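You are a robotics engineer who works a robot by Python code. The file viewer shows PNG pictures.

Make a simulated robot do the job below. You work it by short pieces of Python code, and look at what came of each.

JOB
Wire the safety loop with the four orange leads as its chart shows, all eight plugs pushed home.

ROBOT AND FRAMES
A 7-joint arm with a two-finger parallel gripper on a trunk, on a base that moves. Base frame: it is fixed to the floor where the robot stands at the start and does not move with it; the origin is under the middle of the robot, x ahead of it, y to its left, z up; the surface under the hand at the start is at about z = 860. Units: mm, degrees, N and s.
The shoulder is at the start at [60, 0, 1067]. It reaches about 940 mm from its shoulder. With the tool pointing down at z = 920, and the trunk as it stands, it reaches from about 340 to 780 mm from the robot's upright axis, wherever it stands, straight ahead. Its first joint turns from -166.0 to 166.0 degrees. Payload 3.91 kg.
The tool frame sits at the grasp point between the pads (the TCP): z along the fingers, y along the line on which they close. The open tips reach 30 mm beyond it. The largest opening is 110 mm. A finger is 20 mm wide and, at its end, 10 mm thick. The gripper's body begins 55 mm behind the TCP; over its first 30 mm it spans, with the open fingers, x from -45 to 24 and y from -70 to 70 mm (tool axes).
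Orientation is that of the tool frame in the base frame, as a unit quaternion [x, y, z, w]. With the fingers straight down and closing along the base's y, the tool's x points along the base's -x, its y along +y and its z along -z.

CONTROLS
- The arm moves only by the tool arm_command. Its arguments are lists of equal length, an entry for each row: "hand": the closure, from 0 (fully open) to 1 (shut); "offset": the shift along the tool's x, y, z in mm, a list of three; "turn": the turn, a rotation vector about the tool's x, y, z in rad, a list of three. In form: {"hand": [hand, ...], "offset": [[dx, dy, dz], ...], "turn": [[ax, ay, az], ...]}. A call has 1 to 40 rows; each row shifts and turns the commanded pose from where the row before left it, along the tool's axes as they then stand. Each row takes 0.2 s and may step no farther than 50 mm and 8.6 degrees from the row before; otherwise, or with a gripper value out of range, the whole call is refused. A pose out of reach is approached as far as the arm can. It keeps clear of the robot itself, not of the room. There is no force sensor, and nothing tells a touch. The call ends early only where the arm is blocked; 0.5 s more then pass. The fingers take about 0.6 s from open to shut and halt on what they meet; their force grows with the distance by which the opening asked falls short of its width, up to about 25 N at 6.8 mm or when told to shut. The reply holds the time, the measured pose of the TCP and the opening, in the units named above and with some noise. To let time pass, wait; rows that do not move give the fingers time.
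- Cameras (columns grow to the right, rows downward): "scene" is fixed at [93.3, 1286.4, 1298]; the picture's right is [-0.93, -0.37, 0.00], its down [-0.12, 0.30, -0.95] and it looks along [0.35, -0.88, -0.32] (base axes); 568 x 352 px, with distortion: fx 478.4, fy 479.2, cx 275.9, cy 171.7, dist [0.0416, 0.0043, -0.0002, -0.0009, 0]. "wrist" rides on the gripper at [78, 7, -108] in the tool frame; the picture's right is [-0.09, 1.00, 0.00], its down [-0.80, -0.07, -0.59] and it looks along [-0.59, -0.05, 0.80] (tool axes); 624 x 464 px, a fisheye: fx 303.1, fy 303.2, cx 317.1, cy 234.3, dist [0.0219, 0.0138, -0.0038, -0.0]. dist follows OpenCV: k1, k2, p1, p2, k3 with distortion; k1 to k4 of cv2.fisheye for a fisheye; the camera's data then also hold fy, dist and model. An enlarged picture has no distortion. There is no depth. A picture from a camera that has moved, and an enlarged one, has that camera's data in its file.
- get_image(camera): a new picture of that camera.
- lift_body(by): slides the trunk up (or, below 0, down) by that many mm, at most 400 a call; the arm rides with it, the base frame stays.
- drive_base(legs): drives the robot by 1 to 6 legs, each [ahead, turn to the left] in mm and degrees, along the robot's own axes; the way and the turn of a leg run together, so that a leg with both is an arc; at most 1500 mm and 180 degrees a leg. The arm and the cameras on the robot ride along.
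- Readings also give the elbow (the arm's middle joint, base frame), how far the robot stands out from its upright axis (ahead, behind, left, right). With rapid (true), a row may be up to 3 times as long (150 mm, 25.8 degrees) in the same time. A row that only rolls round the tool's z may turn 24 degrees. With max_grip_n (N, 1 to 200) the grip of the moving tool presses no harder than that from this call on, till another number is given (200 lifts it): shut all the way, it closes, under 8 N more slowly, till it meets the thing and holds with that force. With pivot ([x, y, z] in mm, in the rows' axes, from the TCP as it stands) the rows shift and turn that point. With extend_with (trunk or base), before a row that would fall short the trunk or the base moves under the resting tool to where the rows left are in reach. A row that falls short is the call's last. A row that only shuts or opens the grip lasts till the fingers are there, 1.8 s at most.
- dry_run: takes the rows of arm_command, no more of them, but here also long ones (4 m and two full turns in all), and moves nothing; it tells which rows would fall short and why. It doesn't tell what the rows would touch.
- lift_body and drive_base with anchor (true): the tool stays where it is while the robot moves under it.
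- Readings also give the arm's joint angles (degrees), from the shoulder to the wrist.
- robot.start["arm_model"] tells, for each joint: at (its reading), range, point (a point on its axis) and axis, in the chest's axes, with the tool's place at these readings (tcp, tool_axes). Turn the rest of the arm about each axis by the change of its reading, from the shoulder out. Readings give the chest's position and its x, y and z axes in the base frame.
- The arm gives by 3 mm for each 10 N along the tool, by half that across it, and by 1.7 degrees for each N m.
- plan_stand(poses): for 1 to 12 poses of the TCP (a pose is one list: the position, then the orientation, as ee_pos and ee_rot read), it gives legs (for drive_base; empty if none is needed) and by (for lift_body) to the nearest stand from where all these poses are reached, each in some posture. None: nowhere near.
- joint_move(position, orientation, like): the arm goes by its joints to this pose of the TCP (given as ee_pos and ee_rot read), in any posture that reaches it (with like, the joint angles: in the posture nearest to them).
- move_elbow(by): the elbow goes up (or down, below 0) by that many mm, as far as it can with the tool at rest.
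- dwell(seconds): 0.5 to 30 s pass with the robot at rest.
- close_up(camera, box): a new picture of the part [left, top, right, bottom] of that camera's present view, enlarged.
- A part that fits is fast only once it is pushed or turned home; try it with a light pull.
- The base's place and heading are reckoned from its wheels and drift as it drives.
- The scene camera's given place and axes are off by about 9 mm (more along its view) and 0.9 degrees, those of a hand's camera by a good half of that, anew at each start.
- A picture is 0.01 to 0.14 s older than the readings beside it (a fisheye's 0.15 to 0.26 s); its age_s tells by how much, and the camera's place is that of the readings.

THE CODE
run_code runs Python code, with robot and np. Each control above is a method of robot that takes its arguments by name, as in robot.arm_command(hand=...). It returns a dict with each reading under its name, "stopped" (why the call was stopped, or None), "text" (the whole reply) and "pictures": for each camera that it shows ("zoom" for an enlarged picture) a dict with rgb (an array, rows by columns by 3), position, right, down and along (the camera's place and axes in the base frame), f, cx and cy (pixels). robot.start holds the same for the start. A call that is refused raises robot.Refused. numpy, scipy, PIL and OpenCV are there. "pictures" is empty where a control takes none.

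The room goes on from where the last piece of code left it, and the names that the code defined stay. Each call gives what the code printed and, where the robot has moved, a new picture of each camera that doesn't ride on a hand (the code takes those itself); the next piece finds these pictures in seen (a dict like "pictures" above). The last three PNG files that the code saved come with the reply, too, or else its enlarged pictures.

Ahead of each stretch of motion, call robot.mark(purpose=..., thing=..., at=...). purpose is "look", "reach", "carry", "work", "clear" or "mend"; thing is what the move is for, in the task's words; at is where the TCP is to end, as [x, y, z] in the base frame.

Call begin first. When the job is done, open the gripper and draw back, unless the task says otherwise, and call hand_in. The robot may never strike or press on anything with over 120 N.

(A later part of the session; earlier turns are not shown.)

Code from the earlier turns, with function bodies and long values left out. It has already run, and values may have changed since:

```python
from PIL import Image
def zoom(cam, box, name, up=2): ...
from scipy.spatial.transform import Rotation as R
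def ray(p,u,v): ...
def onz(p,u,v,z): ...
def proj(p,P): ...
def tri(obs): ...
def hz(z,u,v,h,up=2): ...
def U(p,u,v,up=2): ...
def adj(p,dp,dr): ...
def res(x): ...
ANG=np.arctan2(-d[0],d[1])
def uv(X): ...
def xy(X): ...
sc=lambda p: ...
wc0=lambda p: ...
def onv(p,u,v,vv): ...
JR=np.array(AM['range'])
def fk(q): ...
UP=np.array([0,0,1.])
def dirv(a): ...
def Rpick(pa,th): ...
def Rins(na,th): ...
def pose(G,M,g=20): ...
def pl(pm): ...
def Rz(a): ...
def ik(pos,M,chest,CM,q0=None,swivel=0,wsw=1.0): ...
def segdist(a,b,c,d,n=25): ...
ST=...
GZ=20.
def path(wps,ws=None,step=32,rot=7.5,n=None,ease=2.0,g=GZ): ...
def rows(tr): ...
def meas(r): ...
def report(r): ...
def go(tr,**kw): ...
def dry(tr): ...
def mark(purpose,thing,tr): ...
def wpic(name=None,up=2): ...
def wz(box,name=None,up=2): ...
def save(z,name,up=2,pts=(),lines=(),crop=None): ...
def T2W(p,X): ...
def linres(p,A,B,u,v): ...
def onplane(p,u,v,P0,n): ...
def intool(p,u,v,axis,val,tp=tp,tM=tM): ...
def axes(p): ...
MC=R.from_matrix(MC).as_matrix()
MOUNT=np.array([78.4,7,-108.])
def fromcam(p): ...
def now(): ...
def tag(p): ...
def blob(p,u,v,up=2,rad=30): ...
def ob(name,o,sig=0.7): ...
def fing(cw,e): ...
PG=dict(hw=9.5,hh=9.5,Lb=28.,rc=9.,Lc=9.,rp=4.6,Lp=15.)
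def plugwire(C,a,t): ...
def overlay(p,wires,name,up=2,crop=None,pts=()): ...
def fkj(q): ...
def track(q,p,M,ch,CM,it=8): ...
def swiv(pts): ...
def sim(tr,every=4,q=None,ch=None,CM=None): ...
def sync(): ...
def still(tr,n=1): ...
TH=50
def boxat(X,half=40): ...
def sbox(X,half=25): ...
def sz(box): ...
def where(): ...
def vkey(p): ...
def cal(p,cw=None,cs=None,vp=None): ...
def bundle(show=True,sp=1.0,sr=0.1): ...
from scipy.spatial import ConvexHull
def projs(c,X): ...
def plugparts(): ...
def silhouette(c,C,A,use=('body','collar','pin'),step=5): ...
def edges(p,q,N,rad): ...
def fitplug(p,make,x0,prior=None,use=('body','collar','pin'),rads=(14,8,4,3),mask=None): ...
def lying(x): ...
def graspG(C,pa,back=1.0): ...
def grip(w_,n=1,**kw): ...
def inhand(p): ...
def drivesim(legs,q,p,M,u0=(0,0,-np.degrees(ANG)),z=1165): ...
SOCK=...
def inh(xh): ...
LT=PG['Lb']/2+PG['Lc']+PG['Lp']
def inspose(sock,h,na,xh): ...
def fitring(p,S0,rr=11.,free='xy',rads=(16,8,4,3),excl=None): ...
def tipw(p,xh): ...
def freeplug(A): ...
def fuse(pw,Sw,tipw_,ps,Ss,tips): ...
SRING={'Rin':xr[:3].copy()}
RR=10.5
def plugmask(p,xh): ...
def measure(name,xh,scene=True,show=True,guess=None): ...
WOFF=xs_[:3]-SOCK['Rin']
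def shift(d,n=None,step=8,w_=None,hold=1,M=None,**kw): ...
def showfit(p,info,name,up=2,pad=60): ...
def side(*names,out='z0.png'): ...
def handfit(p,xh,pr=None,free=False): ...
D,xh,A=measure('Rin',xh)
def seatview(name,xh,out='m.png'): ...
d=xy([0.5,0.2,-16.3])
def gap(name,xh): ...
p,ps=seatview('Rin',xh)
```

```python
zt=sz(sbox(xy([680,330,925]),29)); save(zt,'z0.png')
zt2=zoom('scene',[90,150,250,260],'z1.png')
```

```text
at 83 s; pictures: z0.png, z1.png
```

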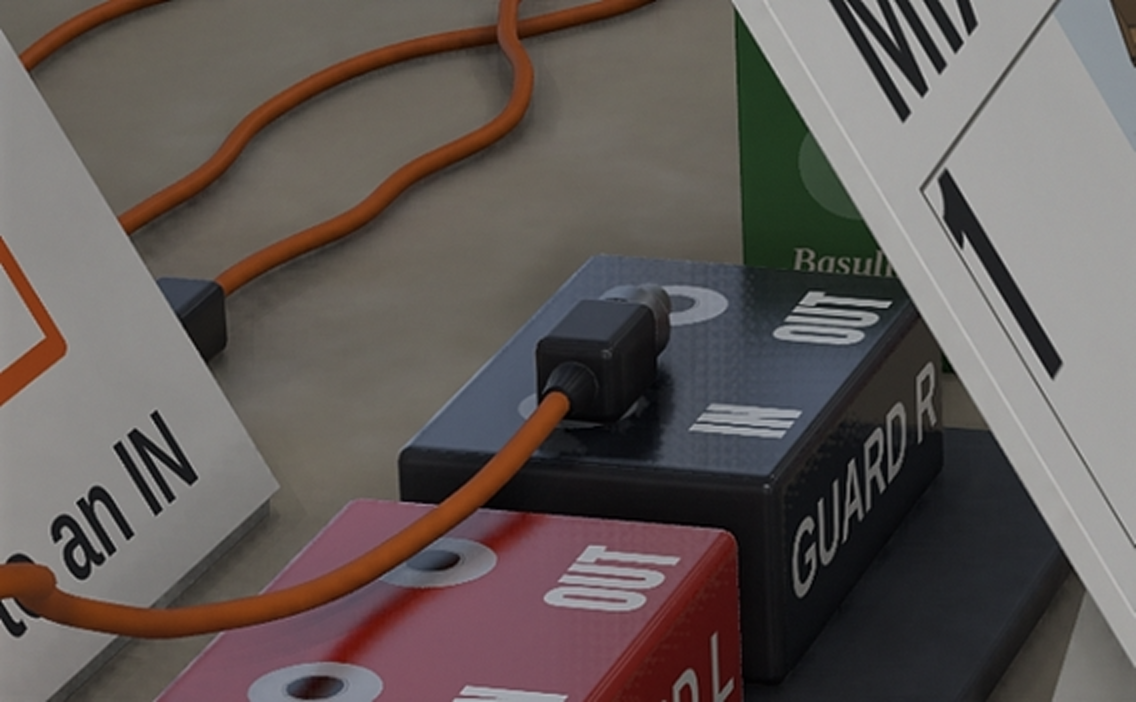

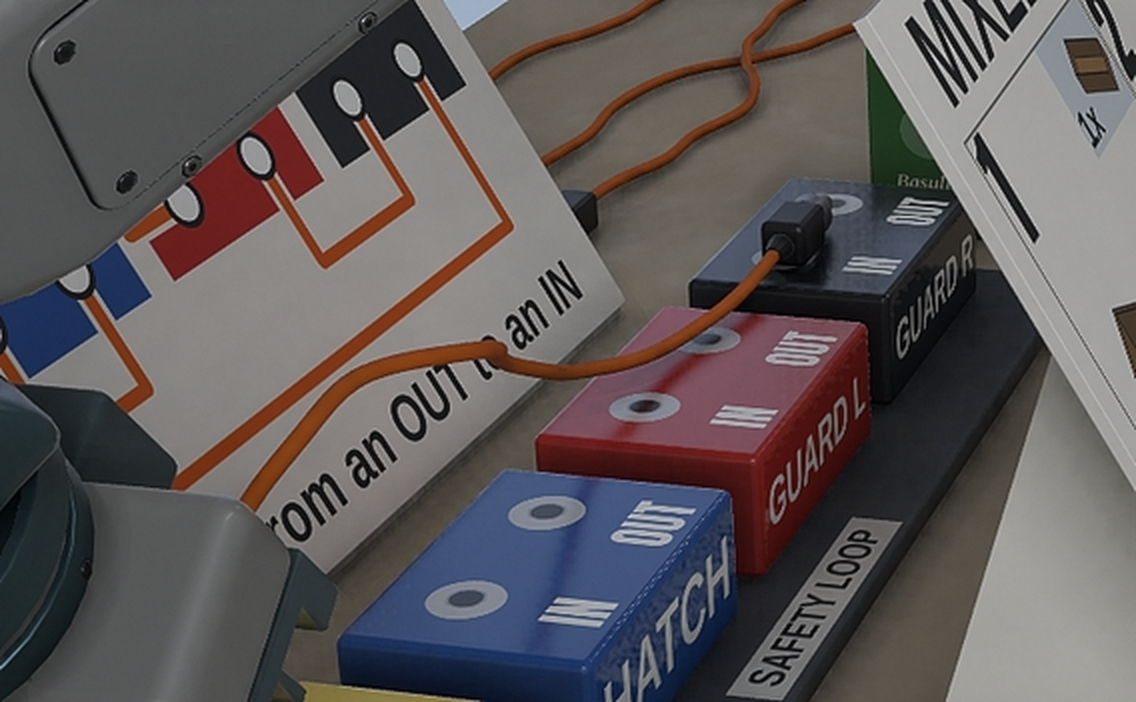

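```python
def onu(p,u,v,uu):
    o,d=ray(p,u,v); o=uv(o); d=uv(d); return o+d*(uu-o[0])/d[0]
for q in [(245,500),(300,425),(350,380),(430,358),(500,350),(570,372),(700,325)]: print(onu(*U(cal(zt2),*q),685))
print(uv(hz(cal(zt),597,357,915.8)),uv(hz(cal(zt),556,402,915.8)))
x,info=fitplug(zt,lying,[682,303,915.8,-90],prior=np.array([9,9,.005,10]),rads=(10,6,3),use=('body','collar')); print(x); showfit(zt,info,'z0.png',up=4)
for k in ('Hin','Hout','GLin'):
    ps=sz(sbox(SOCK[k]+UP*15,29)); xr,i4=fitring(ps,SOCK[k],rr=RR,rads=(8,4,3)); SRING[k]=xr[:3].copy(); print(k,uv(xr[:3]).round(2).tolist(),i4['rms'])
sync(); CT=xy(x[:3]); pa=x[3]
def roll(M,a): return M@R.from_euler('z',a,degrees=True).as_matrix()
G0=ST['p']+GZ*ST['M'][:,2]; M0=ST['M']
Gt=graspG(CT,pa)
tr=still(path([(G0+xy([0,12,45]),M0),(xy([690,670,1065]),roll(Rins(90,55),-25)),(xy([695,520,1095]),roll(Rins(90,52),-100)),(xy([688,370,1030]),roll(Rpick(pa,48),12)),(Gt+xy([0,10,28]),Rpick(pa,TH))],ws=[32,32,32,32,32],step=36,rot=8.2))
sim(tr,3); dry(tr)
```

```text
[685.  660.4 984.4]
[685.  633.7 990.7]
[685.  608.9 991.2]
[685.  568.1 979.5]
[685.  528.8 965.2]
[685.  486.4 940.6]
[685.  389.  914.7]
[682.4 308.6 915.8] [682.1 330.8 915.8]
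[681.5 311.  915.8 -88.7]
Hin [684.67, 560.49, 907.8] 0.007721446618345444
Hout [684.72, 508.53, 907.8] 0.006817852993515981
GLin [684.77, 436.61, 907.8] 0.0018697032096628445
0 G [687. 695. 936.] q [-43.  76.  24.  42. -46. 102. 151.] e 0.0 d 709 sw 23 wr [ 689.  842. 1106.] cam [695. 838. 982.] fore 96 hand 199
3 G [ 688.  696. 1014.] q [-41.  69.  26.  44. -45. 106. 144.] e 0.0 d 705 sw 24 wr [ 688.  839. 1189.] cam [ 687.  838. 1064.] fore 146 hand 176
6 G [ 690.  665. 1068.] q [-33.  58.  32.  57. -45. 102. 123.] e 0.0 d 677 sw 27 wr [ 691.  791. 1254.] cam [ 659.  796. 1133.] fore 203 hand 169
9 G [ 692.  630. 1081.] q [-26.  54.  37.  66. -46.  99. 103.] e 0.0 d 654 sw 30 wr [ 696.  751. 1271.] cam [ 639.  746. 1160.] fore 222 hand 169
12 G [ 694.  590. 1089.] q [-20.  51.  41.  73. -48.  98.  85.] e 0.0 d 632 sw 31 wr [ 698.  715. 1277.] cam [ 626.  690. 1178.] fore 230 hand 169
15 G [ 695.  549. 1094.] q [-14.  49.  44.  79. -51.  98.  67.] e 0.0 d 610 sw 32 wr [ 697.  681. 1276.] cam [ 618.  633. 1191.] fore 230 hand 167
18 G [ 695.  508. 1094.] q [ -9.  47.  46.  85. -54.  98.  49.] e 0.0 d 588 sw 33 wr [ 694.  649. 1270.] cam [ 618.  576. 1203.] fore 224 hand 165
21 G [ 694.  467. 1085.] q [ -4.  47.  48.  91. -58.  98.  29.] e 0.0 d 565 sw 34 wr [ 693.  617. 1253.] cam [ 627.  521. 1208.] fore 211 hand 162
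24 G [ 692.  425. 1066.] q [  1.  48.  50.  97. -62.  97.  10.] e 0.0 d 541 sw 35 wr [ 690.  584. 1226.] cam [ 644.  471. 1201.] fore 192 hand 159
27 G [ 689.  382. 1039.] q [  6.  50.  50. 102. -67.  96.  -4.] e 0.0 d 517 sw 35 wr [ 686.  548. 1191.] cam [ 660.  426. 1179.] fore 170 hand 154
30 G [684. 339. 984.] q [  9.  54.  46. 107. -73.  92. -12.] e 0.0 d 495 sw 36 wr [ 680.  509. 1130.] cam [ 671.  385. 1126.] fore 141 hand 149
33 G [682. 322. 951.] q [  9.  57.  44. 108. -77.  90. -13.] e 0.0 d 490 sw 36 wr [ 678.  494. 1096.] cam [ 673.  370. 1093.] fore 130 hand 148
34 rows: every row is in reach
at 83 s; pictures: scene, z0.png
```

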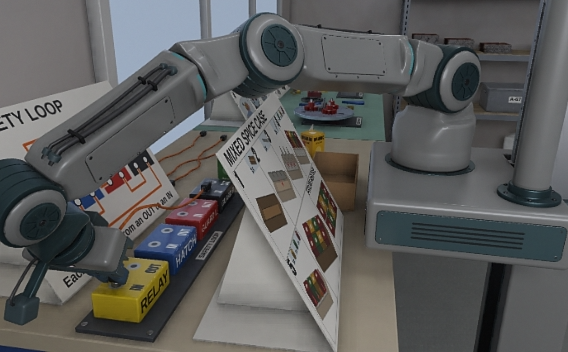

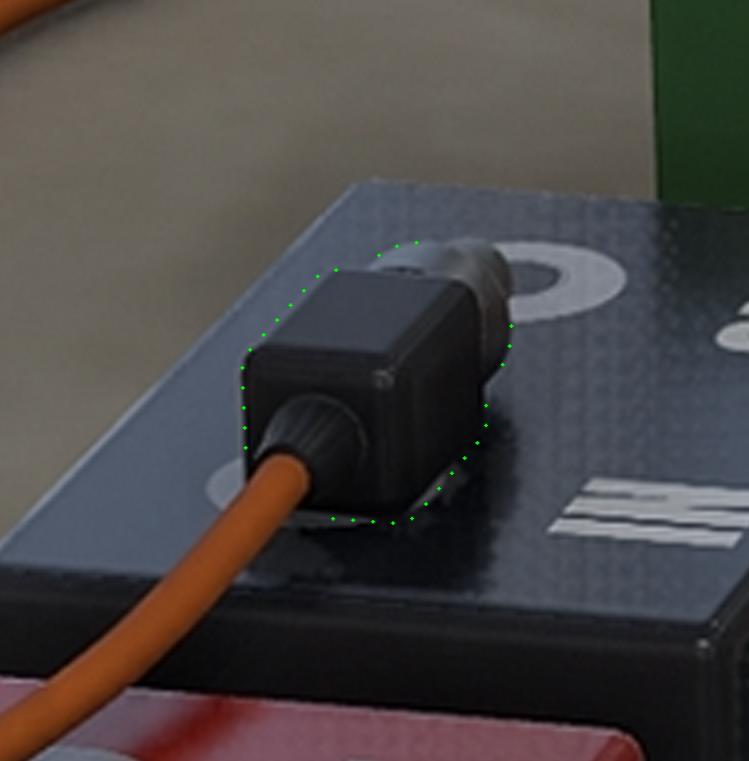

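```python
tr=still(path([(G0+xy([0,10,45]),M0),(xy([690,665,1045]),roll(Rins(90,54),-25)),(xy([695,520,1055]),roll(Rins(90,50),-100)),(xy([687,365,1000]),roll(Rpick(pa,48),12)),(Gt+xy([0,10,26]),Rpick(pa,TH))],ws=[32,32,32,32,32],step=36,rot=8.2),2)
tr=[(p_,M_,32.) for p_,M_,_ in tr]
robot.mark(purpose='clear',thing='front orange lead, plug in RELAY IN',at=[float(a) for a in tr[3][0]])
tr=[(ST['p'],ST['M'],32.)]+tr
robot.mark(purpose='clear',thing='front orange lead, plug in RELAY IN',at=[float(a) for a in ST['p']])
go(tr[:1]); mark('reach','front orange lead, second plug',tr); r=go(tr[1:]); where()
zb=wz(boxat(CT+8*dirv(pa),55))
x,info=fitplug(zb,lying,[681.5+2,311+2,915.8,pa],prior=np.array([9,9,.005,10]),rads=(30,16,8,4,3)); print(x,info['rms']); showfit(zb,info,'z0.png',pad=300)
z=zoom('scene',[60,150,260,340],'z1.png')
```

```text
t 84.2 stop None G(uv) [689.2 692.5 930. ] err(uv) [1.8 0.9 2.6] rot err [0.16, -0.07, -0.04] w 32.0 q [-42.3, 76.5, 24.1, 42.0, -45.6, 101.2, 151.5] chest [ 171.4  303.5 1161.5] elbow [ 505.6  564.7 1218.8]
t 91.1 stop None G(uv) [681.6 322.6 951.2] err(uv) [0.1 0.6 2. ] rot err [-0.1, -0.01, -0.07] w 32.0 q [8.2, 57.0, 42.8, 108.2, -75.8, 89.4, -13.3] chest [ 171.9  302.6 1163.2] elbow [ 564.5  274.9 1345.2]
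cam-G [679.56, 321.69, 950.76] err [-1.87, -0.25, 1.63] rot err [-0.13, 0.1, -0.21]
[682.5 312.  915.8 -90.4] 0.18212305310577154
at 91 s; pictures: scene, z0.png, z1.png
```

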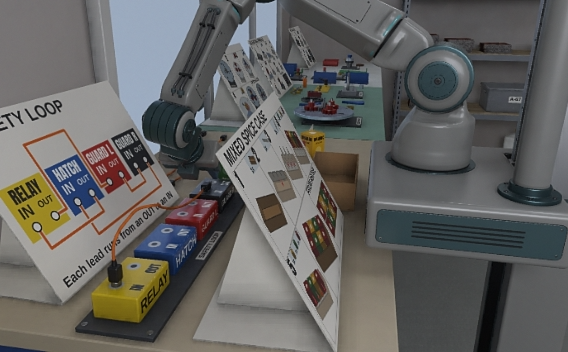

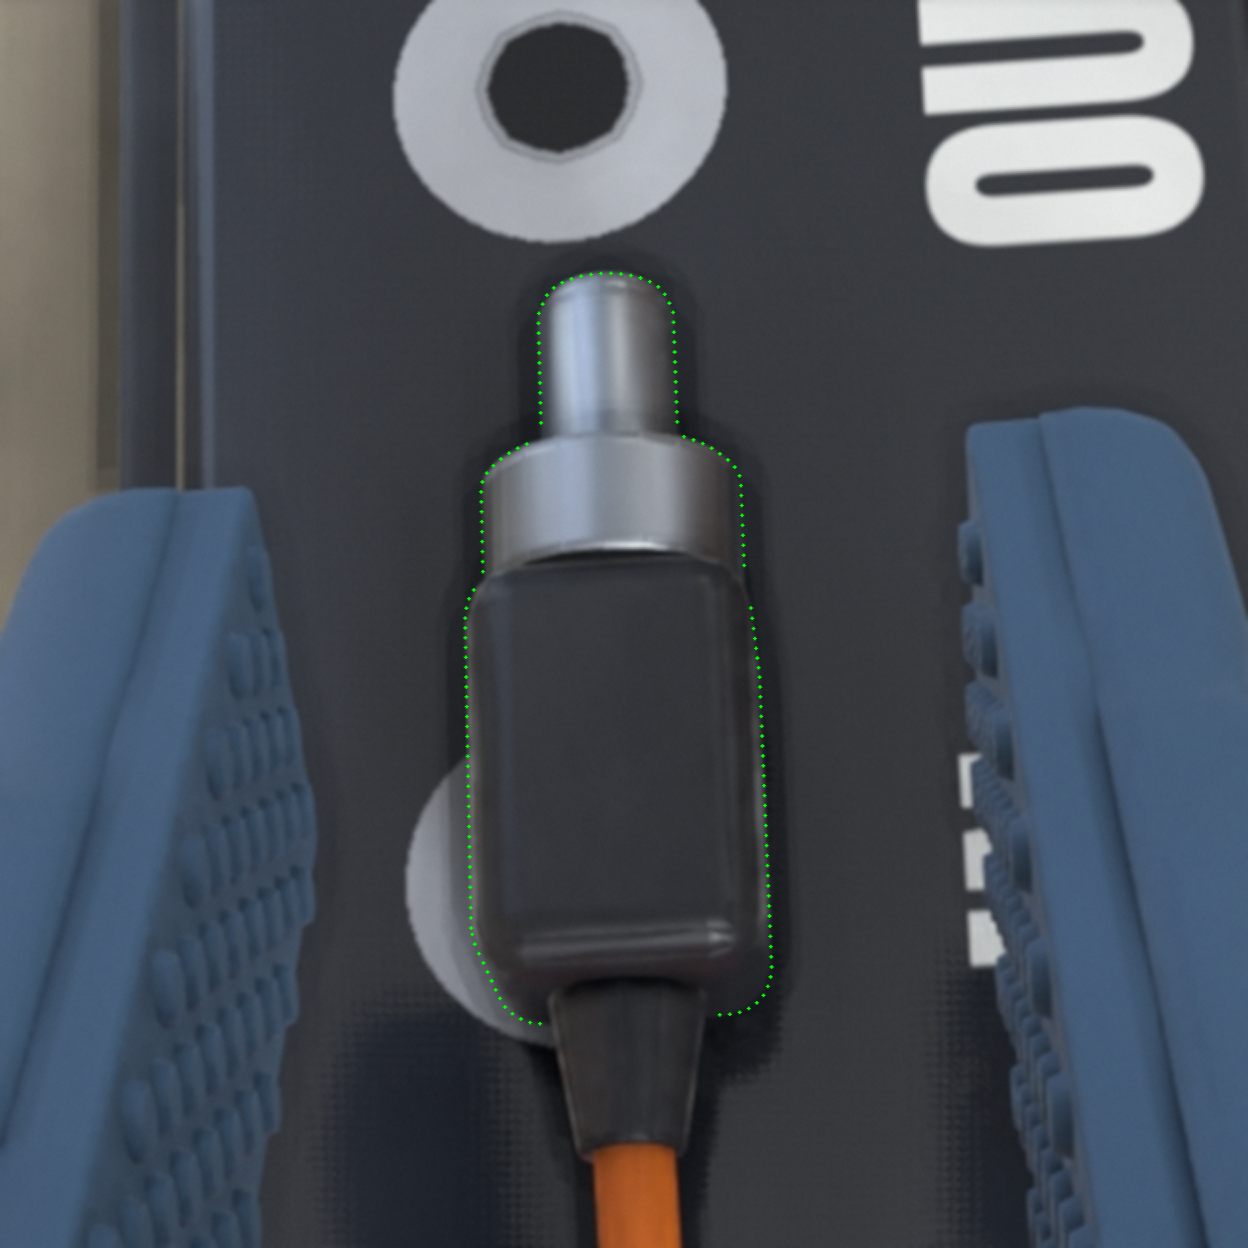

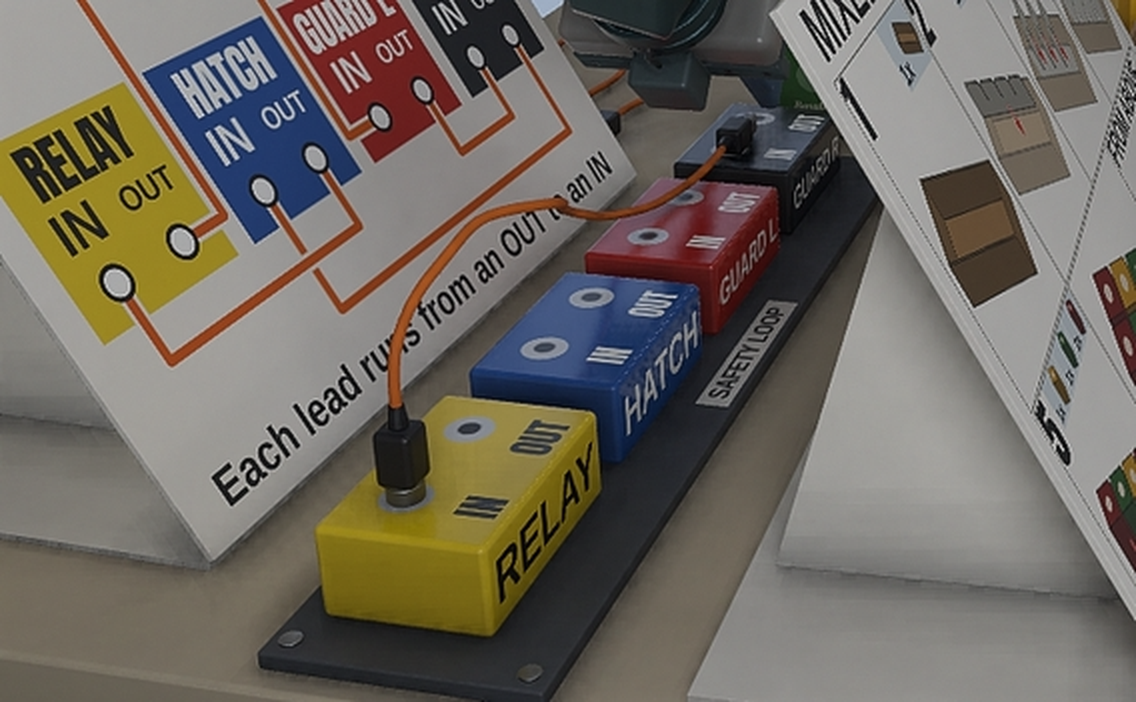

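```python
def grasp(x,th=TH,thing='',wopen=27,dz=7.0,yaw=0):
    sync(); C=xy(x[:3]); Gt=np.array(C)-1.0*dirv(x[3])+UP*dz
    tr=path([(Gt,Rpick(x[3]+yaw,th))],ws=[wopen],step=10,ease=1.5)
    mark('reach',thing,tr); go(tr+[(tr[-1][0],tr[-1][1],0.)]*3); p,M=where()
    zh=wz([255,95,365,205]); c0=M.T@(C-p)
    mk=inhand(zh); pitch=90-np.degrees(np.arccos(-M[2,2])); pitch=90-pitch
    xh,info=handfit(zh,[c0[0],0,c0[2],pitch-.3,0,0])
    print('expected',c0.round(2).tolist(),'in hand',xh.round(2).tolist(),info['rms']); showfit(zh,info,'g.png',pad=250)
    return xh
xh=grasp(x,thing='front orange lead, second plug')
```

```text
t 93.4 stop None G(uv) [684.5 313.3 924. ] err(uv) [1.9 0.2 1.2] rot err [0.29, -0.38, 0.18] w 14.8 q [8.4, 60.4, 41.3, 106.4, -77.7, 88.2, -11.7] chest [ 172.   302.6 1163.5] elbow [ 573.   270.5 1325.1]
cam-G [684.59, 312.67, 923.16] err [2.01, -0.4, 0.4] rot err [0.17, -0.23, 0.1]
expected [-5.2, 2.12, 25.23] in hand [-5.15, 0.27, 25.29, 49.53, 0.11, 0.0] 0.25524160198475965
at 93 s; pictures: scene, g.png
```

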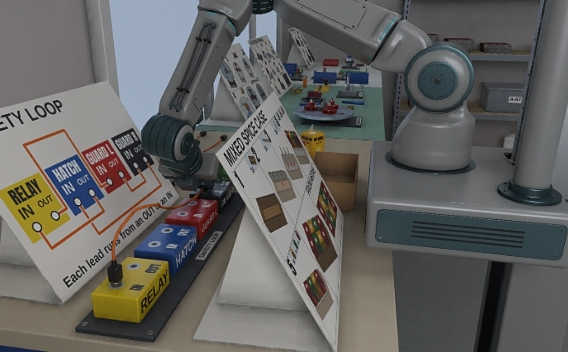

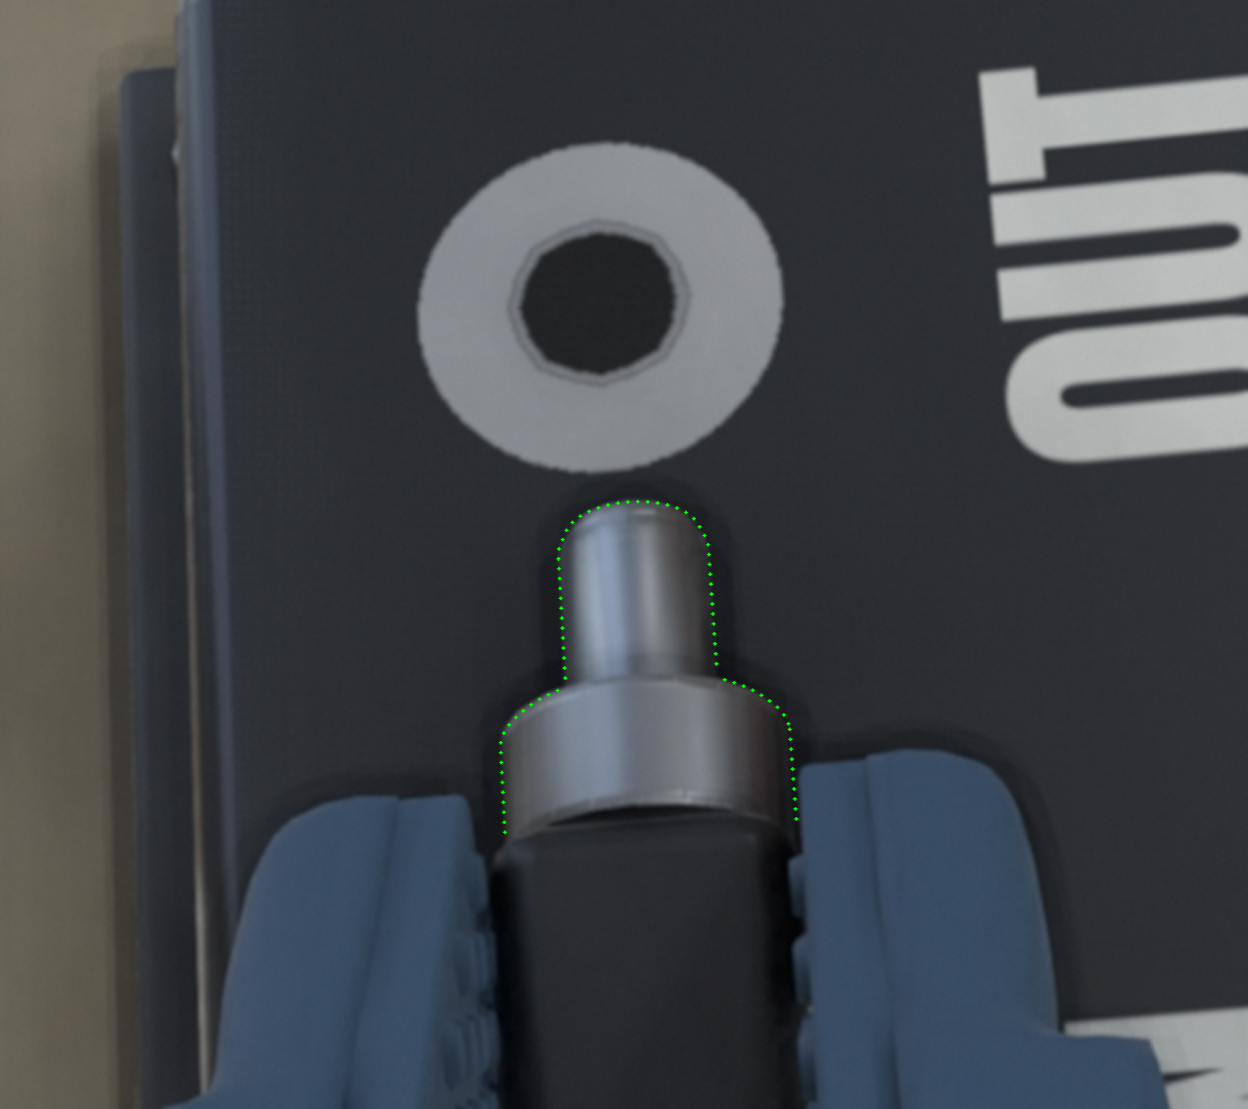

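```python
def boxpts(lo,hi,s=10):
    g=[np.linspace(a,b,max(2,int((b-a)/s)+1)) for a,b in zip(lo,hi)]; X=np.array(np.meshgrid(*g)).reshape(3,-1).T
    return X[np.any((X==lo)|(X==hi),1)]
_an=np.linspace(0,2*np.pi,20,endpoint=False)
HP={'body':np.r_[boxpts([-26,-57,-115],[26,57,-55]),boxpts([-45,-20,-110],[-24,20,-58])],
    'cam':MOUNT+boxpts([-16,-16,-32],[16,16,2],8)@MC.T,
    'flange':np.array([[40*np.cos(a),40*np.sin(a),z_] for a in _an for z_ in np.arange(-185,-114,14)]),
    'wrist':np.array([[62*np.cos(a)*np.cos(b),62*np.sin(a)*np.cos(b),-205+62*np.sin(b)] for a in _an for b in np.linspace(-1.4,1.4,9)])}
def rectd(X,a,b,c):
    e1,e2=b-a,c-a; e2=e2-e1*(e2@e1)/(e1@e1)
    s=np.clip((X-a)@e1/(e1@e1),0,1); t=np.clip((X-a)@e2/(e2@e2),0,1); return np.linalg.norm(X-a-s[:,None]*e1-t[:,None]*e2,axis=1)
def boxd(X,lo,hi): return np.linalg.norm(np.maximum(0,np.maximum(np.array(lo)-X,X-np.array(hi))),axis=1)
OB={'loop':lambda X:rectd(X,np.array([764,263,864.]),np.array([776,682,864.]),np.array([917,259,1122.])),
    'spice':lambda X:rectd(X,np.array([544,262,1121.]),np.array([520,717,1124.]),np.array([389,255,864.])),
    'green':lambda X:boxd(X,[652,108,860],[706,170,951]),'spices':lambda X:boxd(X,[470,-160,860],[700,110,951]),'papr':lambda X:boxd(X,[500,170,860],[590,260,951]),
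    'boxes':lambda X:boxd(X,[640,233,860],[708,710,908]),'table':lambda X:X[:,2]-860}
def addplug(k):
    s_=uv(SOCK[k]); OB['p'+k]=lambda X:boxd(X,s_+[-11,-11,0],s_+[11,11,42])
addplug('Rin')
UVM=Rz(-np.degrees(ANG))
def clear(tr,lim=30,skip=()):
    best={}
    for i,(p,M,w_) in enumerate(tr):
        parts=dict(HP); w_=max(w_,15); parts['fing']=np.concatenate([boxpts([-10,a,z0],[10,b,z1]) for a,b,z0,z1 in ((w_/2,w_/2+10,5,30),(-w_/2-10,-w_/2,5,30),(w_/2,w_/2+15,-55,5),(-w_/2-15,-w_/2,-55,5))])
        for pn,X in parts.items():
            Y=(p+X@M.T)@UVM.T
            for on,f in OB.items():
                if on in skip: continue
                d=f(Y).min()
                if d<best.get((pn,on),(1e9,))[0]: best[(pn,on)]=(d,i)
    print('clearance',{a+'-'+b:(round(float(d)),i) for (a,b),(d,i) in best.items() if d<lim})
sync(); G0=ST['p']+GZ*ST['M'][:,2]
tr=still(path([(G0+xy([-2,12,30]),Rpick(-86,48)),(xy([672,400,1000]),Rpick(-60,28)),(xy([678,475,1000]),Rpick(-55,-15)),inspose(SOCK['Hout'],16,-56,xh)],step=24,rot=6.5,ease=3),2)
sim(tr,3); clear(tr); clear([(lambda a,b:(a-GZ*b[:,2],b,30))(*inspose(SOCK['Hout'],-14,-56,xh))]); dry(tr)
```

```text
0 G [684. 314. 929.] q [  9.  60.  42. 107. -78.  88. -12.] e 0.0 d 495 sw 36 wr [ 683.  486. 1075.] cam [ 677.  361. 1071.] fore 129 hand 158
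3 G [679. 342. 971.] q [ 11.  53.  48. 113. -78.  85. -18.] e 0.0 d 465 sw 36 wr [ 653.  498. 1131.] cam [ 667.  375. 1117.] fore 118 hand 121
6 G [672. 389. 998.] q [ 17.  47.  58. 119. -78.  75. -31.] e 0.0 d 435 sw 38 wr [ 620.  497. 1188.] cam [ 666.  388. 1148.] fore 110 hand 101
9 G [ 673.  426. 1000.] q [ 26.  50.  67. 118. -72.  65. -46.] e 0.0 d 443 sw 45 wr [ 636.  474. 1217.] cam [ 690.  388. 1144.] fore 140 hand 117
12 G [ 676.  459. 1000.] q [ 31.  59.  74. 111. -60.  63. -59.] e 0.0 d 477 sw 56 wr [ 683.  446. 1224.] cam [ 720.  385. 1122.] fore 179 hand 145
15 G [681. 485. 993.] q [ 34.  70.  78. 103. -50.  64. -69.] e 0.0 d 513 sw 67 wr [ 732.  412. 1200.] cam [ 745.  381. 1080.] fore 169 hand 173
18 G [689. 501. 959.] q [ 35.  83.  78.  96. -45.  65. -78.] e 0.0 d 543 sw 77 wr [ 768.  384. 1134.] cam [ 762.  380. 1009.] fore 142 hand 208
21 G [689. 502. 956.] q [ 35.  84.  78.  96. -44.  65. -79.] e 0.0 d 546 sw 77 wr [ 771.  381. 1127.] cam [ 763.  380. 1002.] fore 141 hand 212
clearance {'fing-boxes': (6, 0)}
clearance {'cam-loop': (27, 0), 'fing-boxes': (3, 0)}
22 rows: every row is in reach
at 93 s; pictures: scene
```

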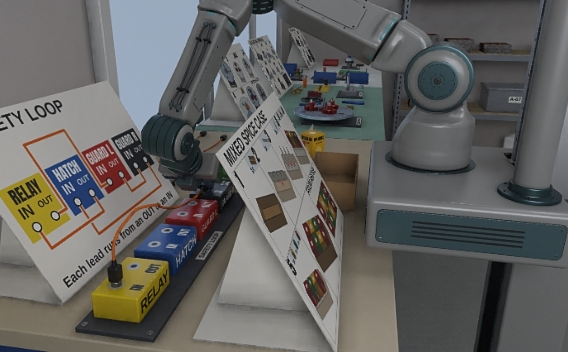

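```python
def sim(tr,every=4,q=None,ch=None,CM=None):
    r=ST['last']; ch=np.array(r['chest position']) if ch is None else ch; CM=Rz(r['robot x, y, heading'][2]) if CM is None else CM; q=r['joint angles'] if q is None else q
    best={}; qs=[]; es=[]
    for i,(p,M,w_) in enumerate(tr):
        q,e,pts=track(q,p,M,ch,CM,14); qs.append(q); es.append(e)
        for nm,(a,b) in dict(upper=(1,3),fore=(3,5)).items():
            Y=(pts[a]+(pts[b]-pts[a])*np.linspace(0,1,25)[:,None])@UVM.T
            for on in ('loop','spice','green','spices','papr'):
                d=OB[on](Y).min()
                if d<best.get((nm,on),(1e9,))[0]: best[(nm,on)]=(d,i)
        if every and (i%every==0 or i==len(tr)-1): print(i,'G',uv(p+GZ*M[:,2]).round(0),'q',q.round(0),'e %.1f'%e,'d %.0f sw %.0f'%(np.linalg.norm(pts[5]-pts[1]),swiv(pts)),'elb',uv(pts[3]).round(0),'wr',uv(pts[5]).round(0))
    qs=np.array(qs); print('limit margin',np.minimum(qs-JR[:,0],JR[:,1]-qs).min(0).round(0),'max e %.1f'%max(es),'max step',np.abs(np.diff(qs,axis=0)).max().round(0) if len(qs)>1 else 0,'arm axis to',{a+'-'+b:(round(float(d)),i) for (a,b),(d,i) in best.items() if d<150})
    return q
sim(tr,7)
mark('carry','front orange lead, second plug to HATCH OUT',tr); r=go(tr); where()
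z=zoom('scene',[60,120,280,340],'z1.png')
D,xh_,A=measure('Hout',xh,guess=np.zeros(3))
```

```text
0 G [684. 314. 929.] q [  9.  60.  42. 107. -78.  88. -12.] e 0.0 d 495 sw 36 elb [ 574.  270. 1331.] wr [ 683.  486. 1075.]
7 G [ 672.  402. 1000.] q [ 20.  47.  61. 120. -77.  71. -36.] e 0.0 d 433 sw 40 elb [ 514.  227. 1410.] wr [ 620.  490. 1200.]
14 G [ 679.  477. 1000.] q [ 34.  66.  77. 106. -53.  64. -66.] e 0.0 d 502 sw 63 elb [ 542.  134. 1311.] wr [ 716.  424. 1215.]
21 G [689. 502. 956.] q [ 35.  84.  78.  96. -44.  65. -79.] e 0.0 d 546 sw 77 elb [ 560.  109. 1197.] wr [ 771.  381. 1127.]
limit margin [129.  34.  69.  27.  86.  27.  93.] max e 0.0 max step 5.0 arm axis to {'upper-spice': (141, 21), 'fore-loop': (131, 20), 'fore-spice': (107, 5)}
t 97.9 stop None G(uv) [688.8 502.8 955.5] err(uv) [-0.6  0.8 -0.1] rot err [0.03, -0.24, 0.02] w 14.8 q [35.2, 83.6, 78.4, 95.8, -44.1, 64.9, -79.0] chest [ 170.2  302.6 1162.8] elbow [ 558.3  107.6 1197.8]
cam-G [689.12, 503.64, 955.94] err [-0.37, 1.56, 0.38] rot err [0.08, -0.26, 0.04]
hand [-5.17, 0.05, 25.26, 49.53, -0.33, 0.0] axis [-0.1, -0.2] D wrist [-1.97, -0.93, 16.39] by size [-1.46, -1.83, 17.09] rms 0.52 0.49
fused [-2.21, -0.5, 16.08] t -0.4 res 0.3 rms 0.34
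at 98 s; pictures: scene, z1.png, m.png
```

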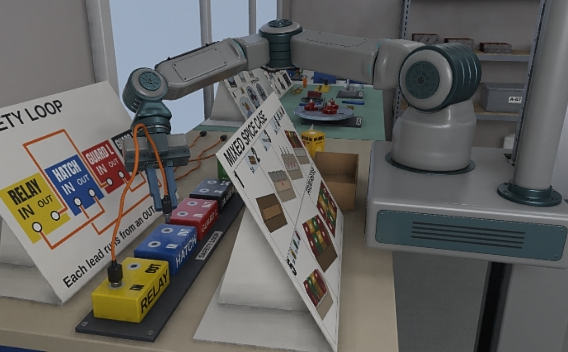

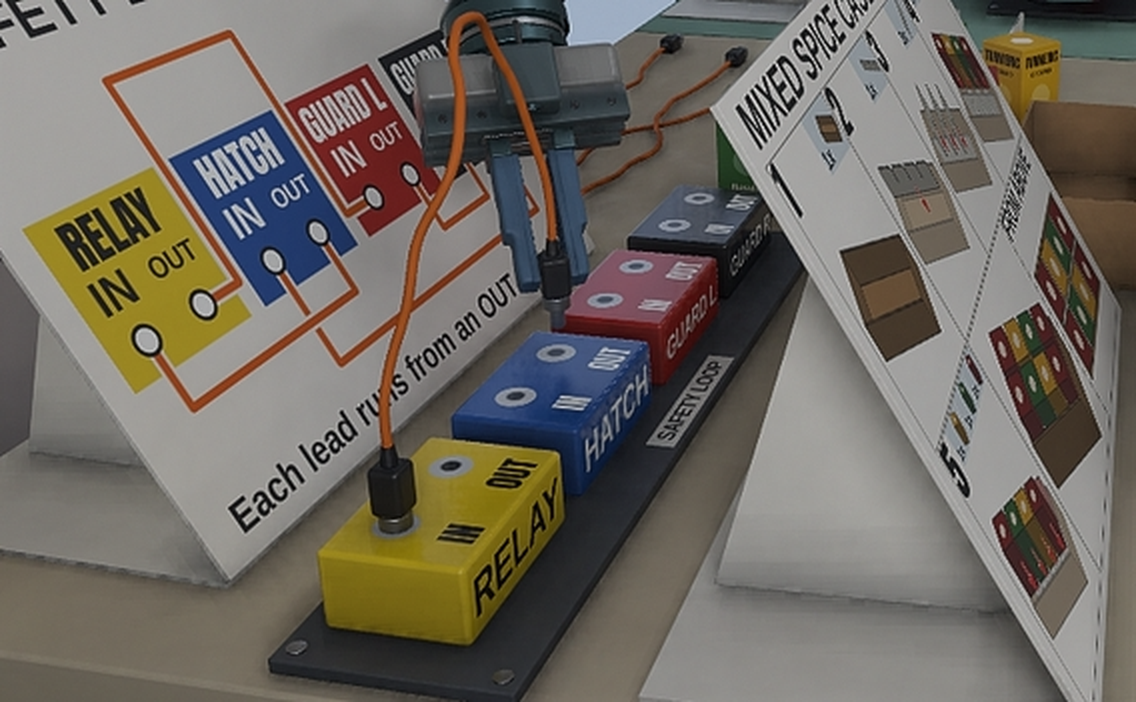

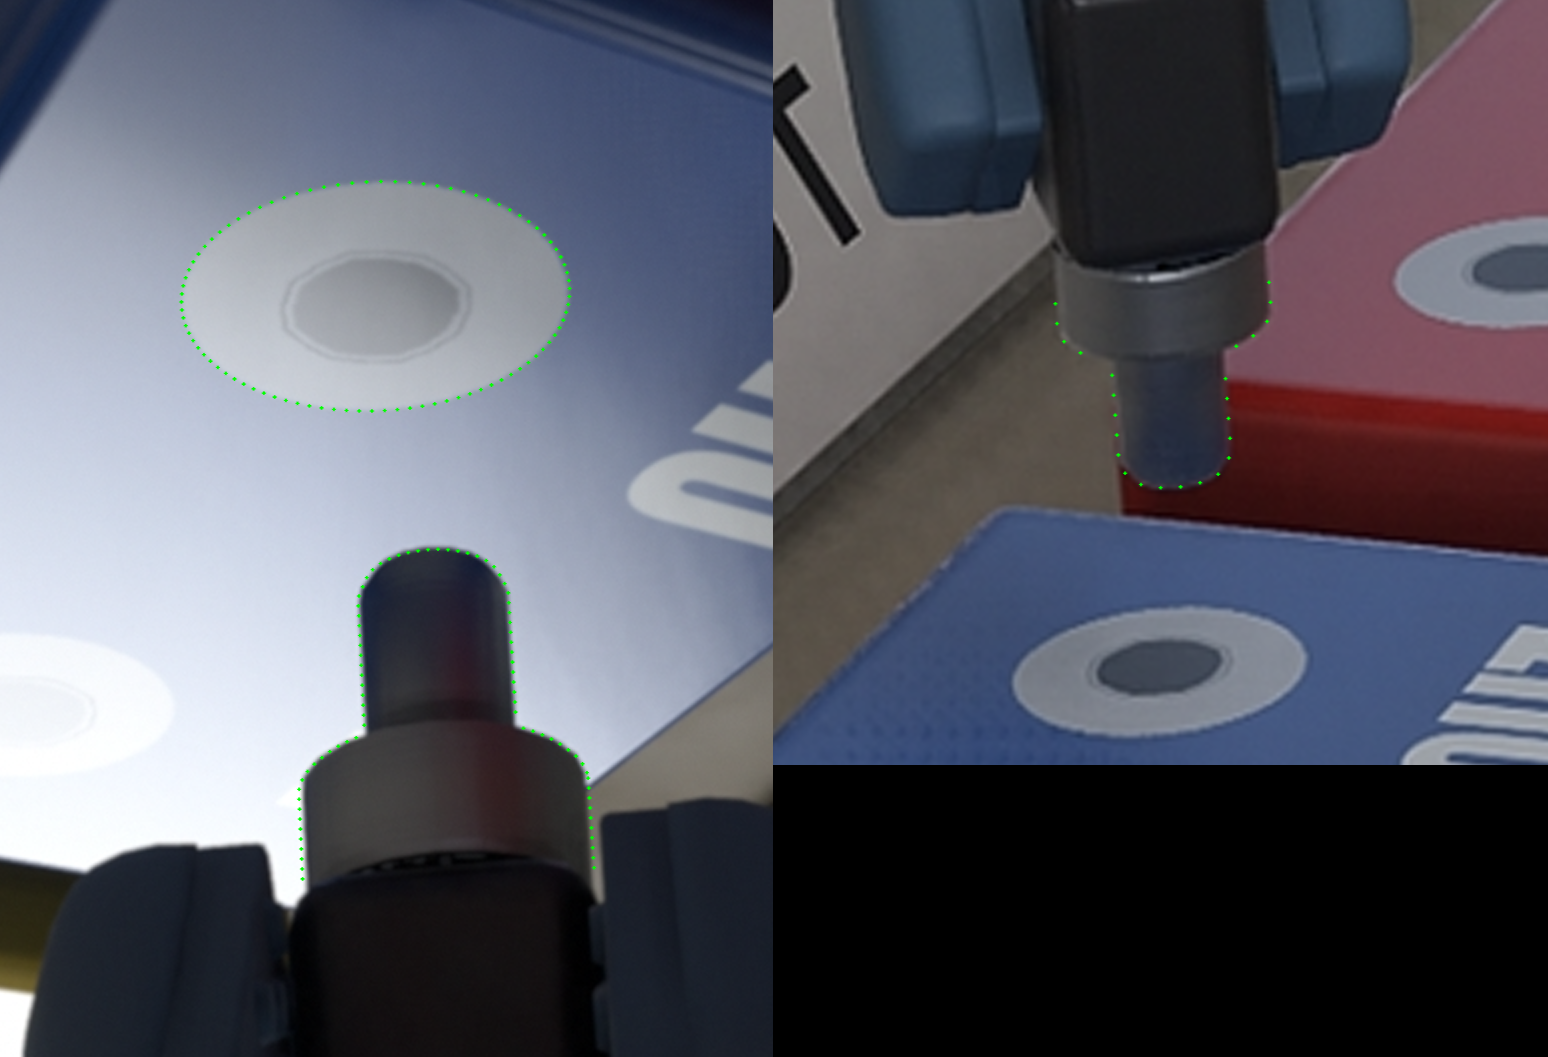

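```python
xh=xh_
def down(name,D,h,thing,k=0.75):
    sync(); d=np.r_[-k*D[:2],h-D[2]]
    robot.mark(purpose='carry',thing=thing,at=[float(a) for a in ST['p']+d]); shift(d,step=7,hold=2); where()
down('Hout',D,3,'front orange lead, second plug to HATCH OUT')
D,xh,A=measure('Hout',xh)
```

```text
t 99.3 stop None G(uv) [690.8 503.  943.9] err(uv) [ 0.2 -1.   1. ] rot err [-0.18, 0.54, -0.1] w 14.8 q [34.7, 84.6, 77.4, 94.9, -44.4, 64.7, -79.7] chest [ 170.3  302.6 1162.8] elbow [ 563.2  111.1 1192.2]
cam-G [691.05, 503.45, 941.37] err [0.39, -0.51, -1.5] rot err [-0.22, 0.46, -0.03]
hand [-5.17, 0.02, 25.27, 49.53, -0.33, 0.0] axis [-0.6, -0.4] D wrist [-2.64, 1.82, 1.82] by size [-0.33, -1.63, 4.32] rms 0.51 0.48
fused [-2.88, 2.53, 1.38] t -0.6 res 2.0 rms 0.50
at 99 s; pictures: scene, m.png
```

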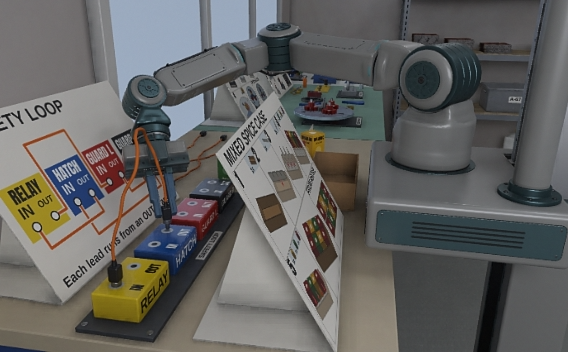

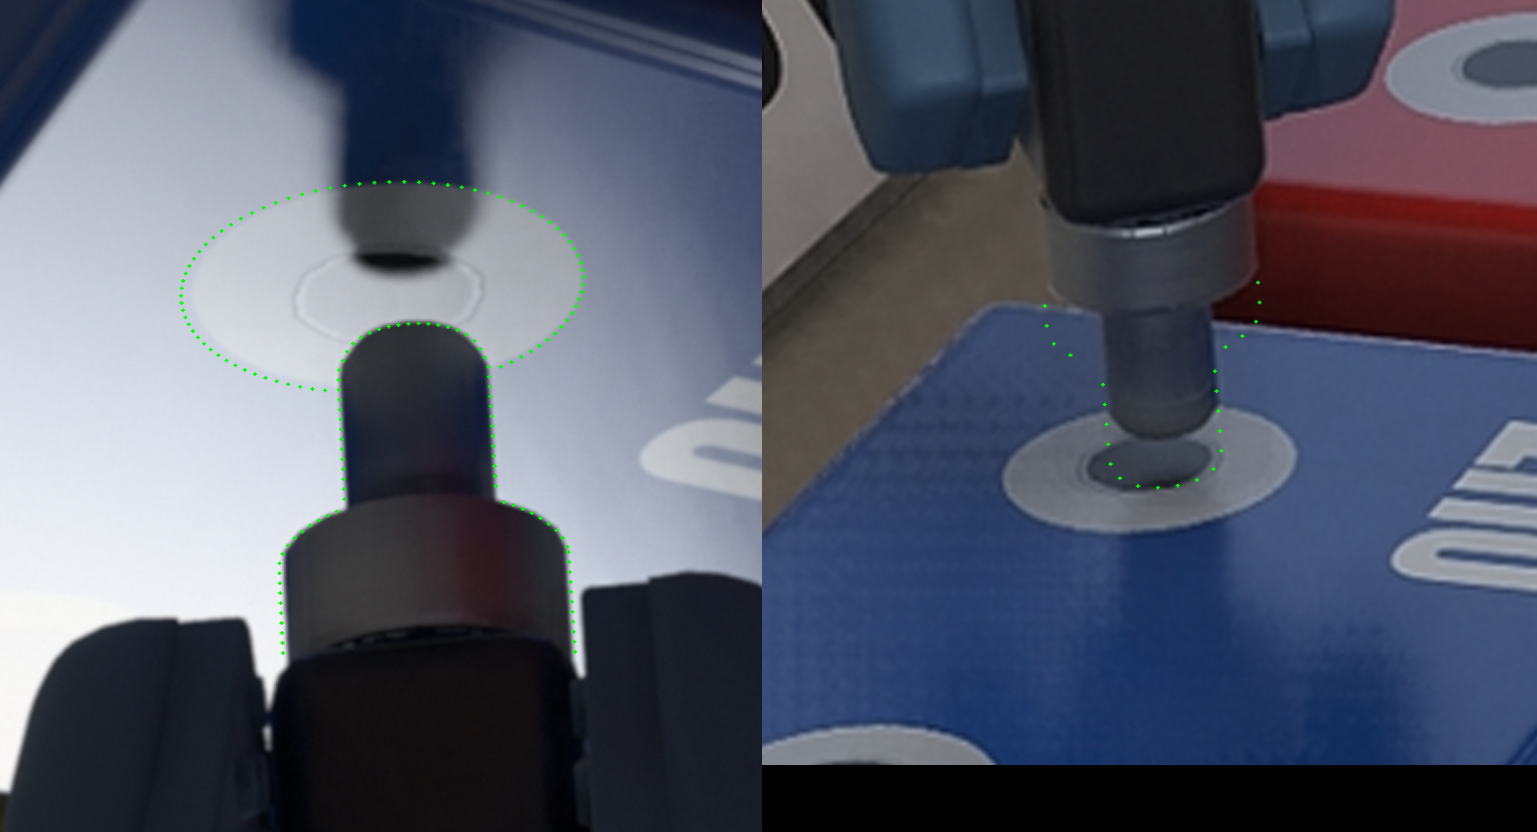

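```python
def score(p,C,A,use,mask):
    c=cal(p); X,N,K=silhouette(c,C,A,use,step=2); m=mask(X); X,N=X[m],N[m]
    E,g=edges(p,projs(c,C+X@A.T),N,1.0); return np.minimum(g,12).mean()
def measure(name,xh,scene=True,show=True,guess=None):
    p=wz([255,95,365,205])
    xh,i1=handfit(p,xh); tip,A=tipw(p,xh); ex=plugmask(p,xh)
    xs_,i2=fitring(p,SOCK[name]+(WOFF if guess is None else guess),rr=RR,free='xy',rads=(30,16,8,4,3),excl=ex)
    xz,_=fitring(p,xs_[:3],rr=RR,free='xyz',rads=(4,3),excl=ex)
    D=tip-xs_[:3]; Dz=tip-xz[:3]; WOFF[:]=xs_[:3]-SOCK[name]
    print('hand',xh.round(2).tolist(),'axis',np.degrees(uv(A[:,0])[:2]).round(1).tolist(),'D wrist',uv(D).round(2).tolist(),'by size',uv(Dz).round(2).tolist(),'rms %.2f %.2f'%(i1['rms'],i2['rms']))
    showfit(p,dict(q=np.r_[i1['q'],i2['q']]),'/tmp/a.png',pad=90)
    if scene:
        ps=sz(sbox(SOCK[name]+UP*15,29)); dw=xs_[:3]-cal(p)['position']; dw/=np.linalg.norm(dw)
        mask=lambda X:(X[:,0]>PG['Lb']/2+4)
        ts=np.arange(-7,7.01,.25); sc_=[score(ps,SRING[name]+D-t*dw-LT*A[:,0],A,('pin','collar'),mask) for t in ts]; t0=ts[int(np.argmax(sc_))]
        xt,i5=fitplug(ps,freeplug(A),uv(SRING[name]+D-t0*dw),prior=np.array([1,1,1.]),use=('pin','collar'),rads=(3,2),mask=mask)
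        D,t,res_=fuse(p,xs_[:3],tip,ps,SRING[name],xy(xt)); print('fused',uv(D).round(2).tolist(),'t0 %.1f t %.1f'%(t0,t),'res',np.abs(res_).max().round(1),'rms %.2f'%i5['rms'])
        showfit(ps,i5,'/tmp/b.png',up=4,pad=70)
        if show: side('/tmp/a.png','/tmp/b.png',out='m.png')
    else:
        D=(D+2*Dz)/3
        if show: side('/tmp/a.png',out='m.png')
    return D,xh,A
D,xh,A=measure('Hout',xh)
```

```text
hand [-5.16, 0.01, 25.27, 49.53, -0.34, 0.0] axis [-0.6, -0.4] D wrist [-2.66, 1.82, 1.82] by size [-0.26, -1.73, 4.4] rms 0.52 0.41
fused [-1.19, -0.71, 3.49] t0 3.2 t 2.0 res 1.7 rms 0.24
at 99 s; pictures: m.png
```

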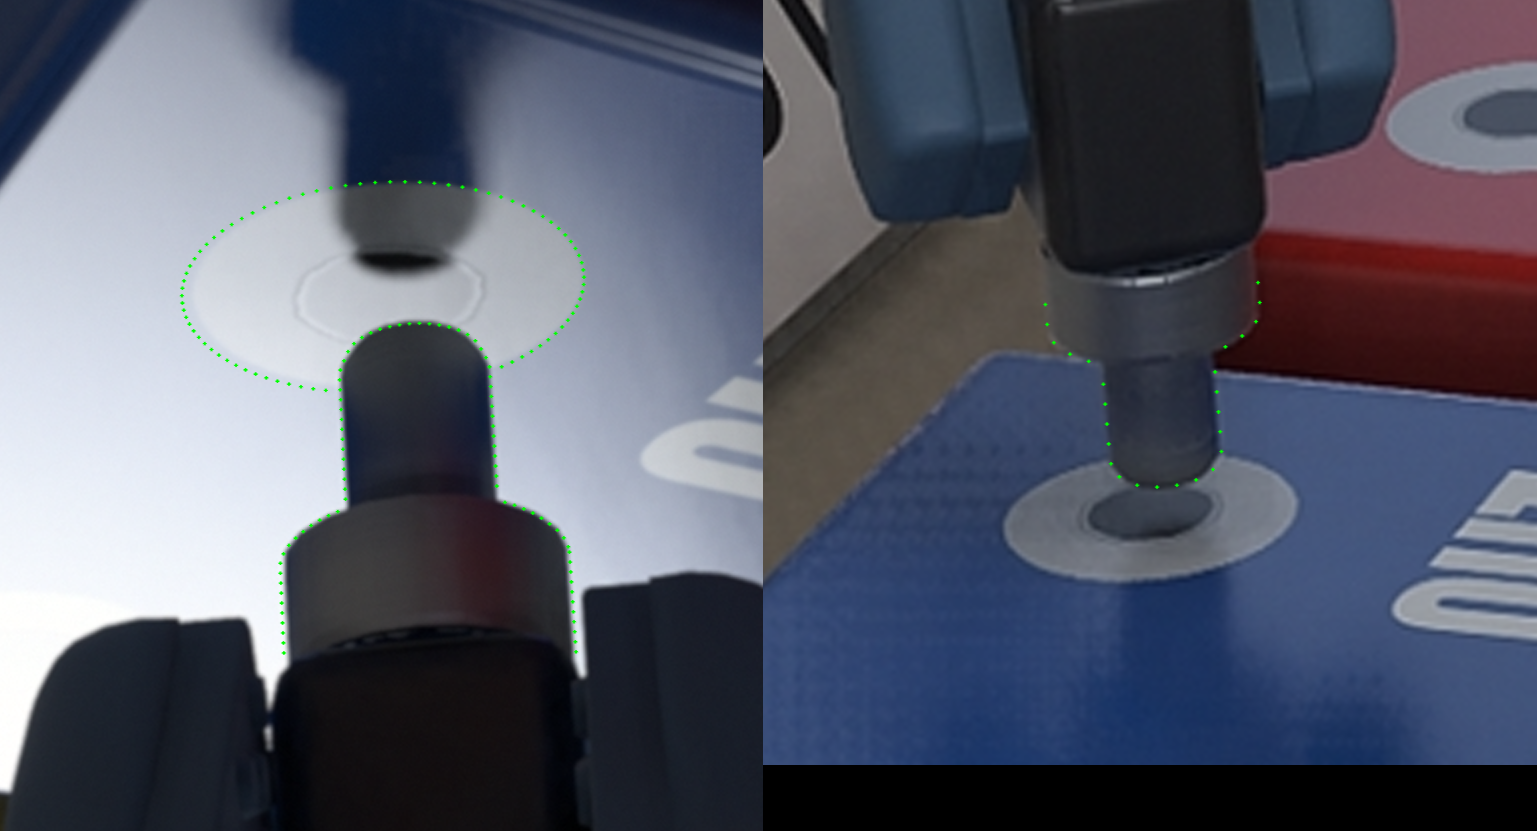

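```python
def press(name,D,xh,thing,over=5.0,k=0.9):
    sync(); G0=ST['p']+GZ*ST['M'][:,2]; M=ST['M']; lat=np.r_[-k*D[:2],0]; tot=D[2]+PG['Lp']+over
    zs_=[max(D[2]-1.0,0.5),D[2]+1.5,D[2]+5.5,D[2]+9.5,tot-3.5,tot-1,tot,tot,tot]
    tr=[(ST['p']+lat-UP*a,M,0.) for a in zs_]
    mark('work',thing,tr); go(tr); where()
    return seatview(name,xh)
p,ps=press('Hout',D,xh,'front orange lead, second plug into HATCH OUT')
```

```text
t 101.2 stop None G(uv) [691.8 504.6 928.3] err(uv) [-0.4  0.3  7.1] rot err [0.62, -0.01, -0.26] w 14.7 q [34.5, 86.0, 76.2, 94.2, -45.0, 63.7, -80.9] chest [ 169.6  302.4 1162.8] elbow [ 560.5  110.4 1179.9]
cam-G [691.22, 503.67, 927.81] err [-0.92, -0.59, 6.6] rot err [0.54, 0.07, -0.2]
at 101 s; pictures: scene, m.png
```

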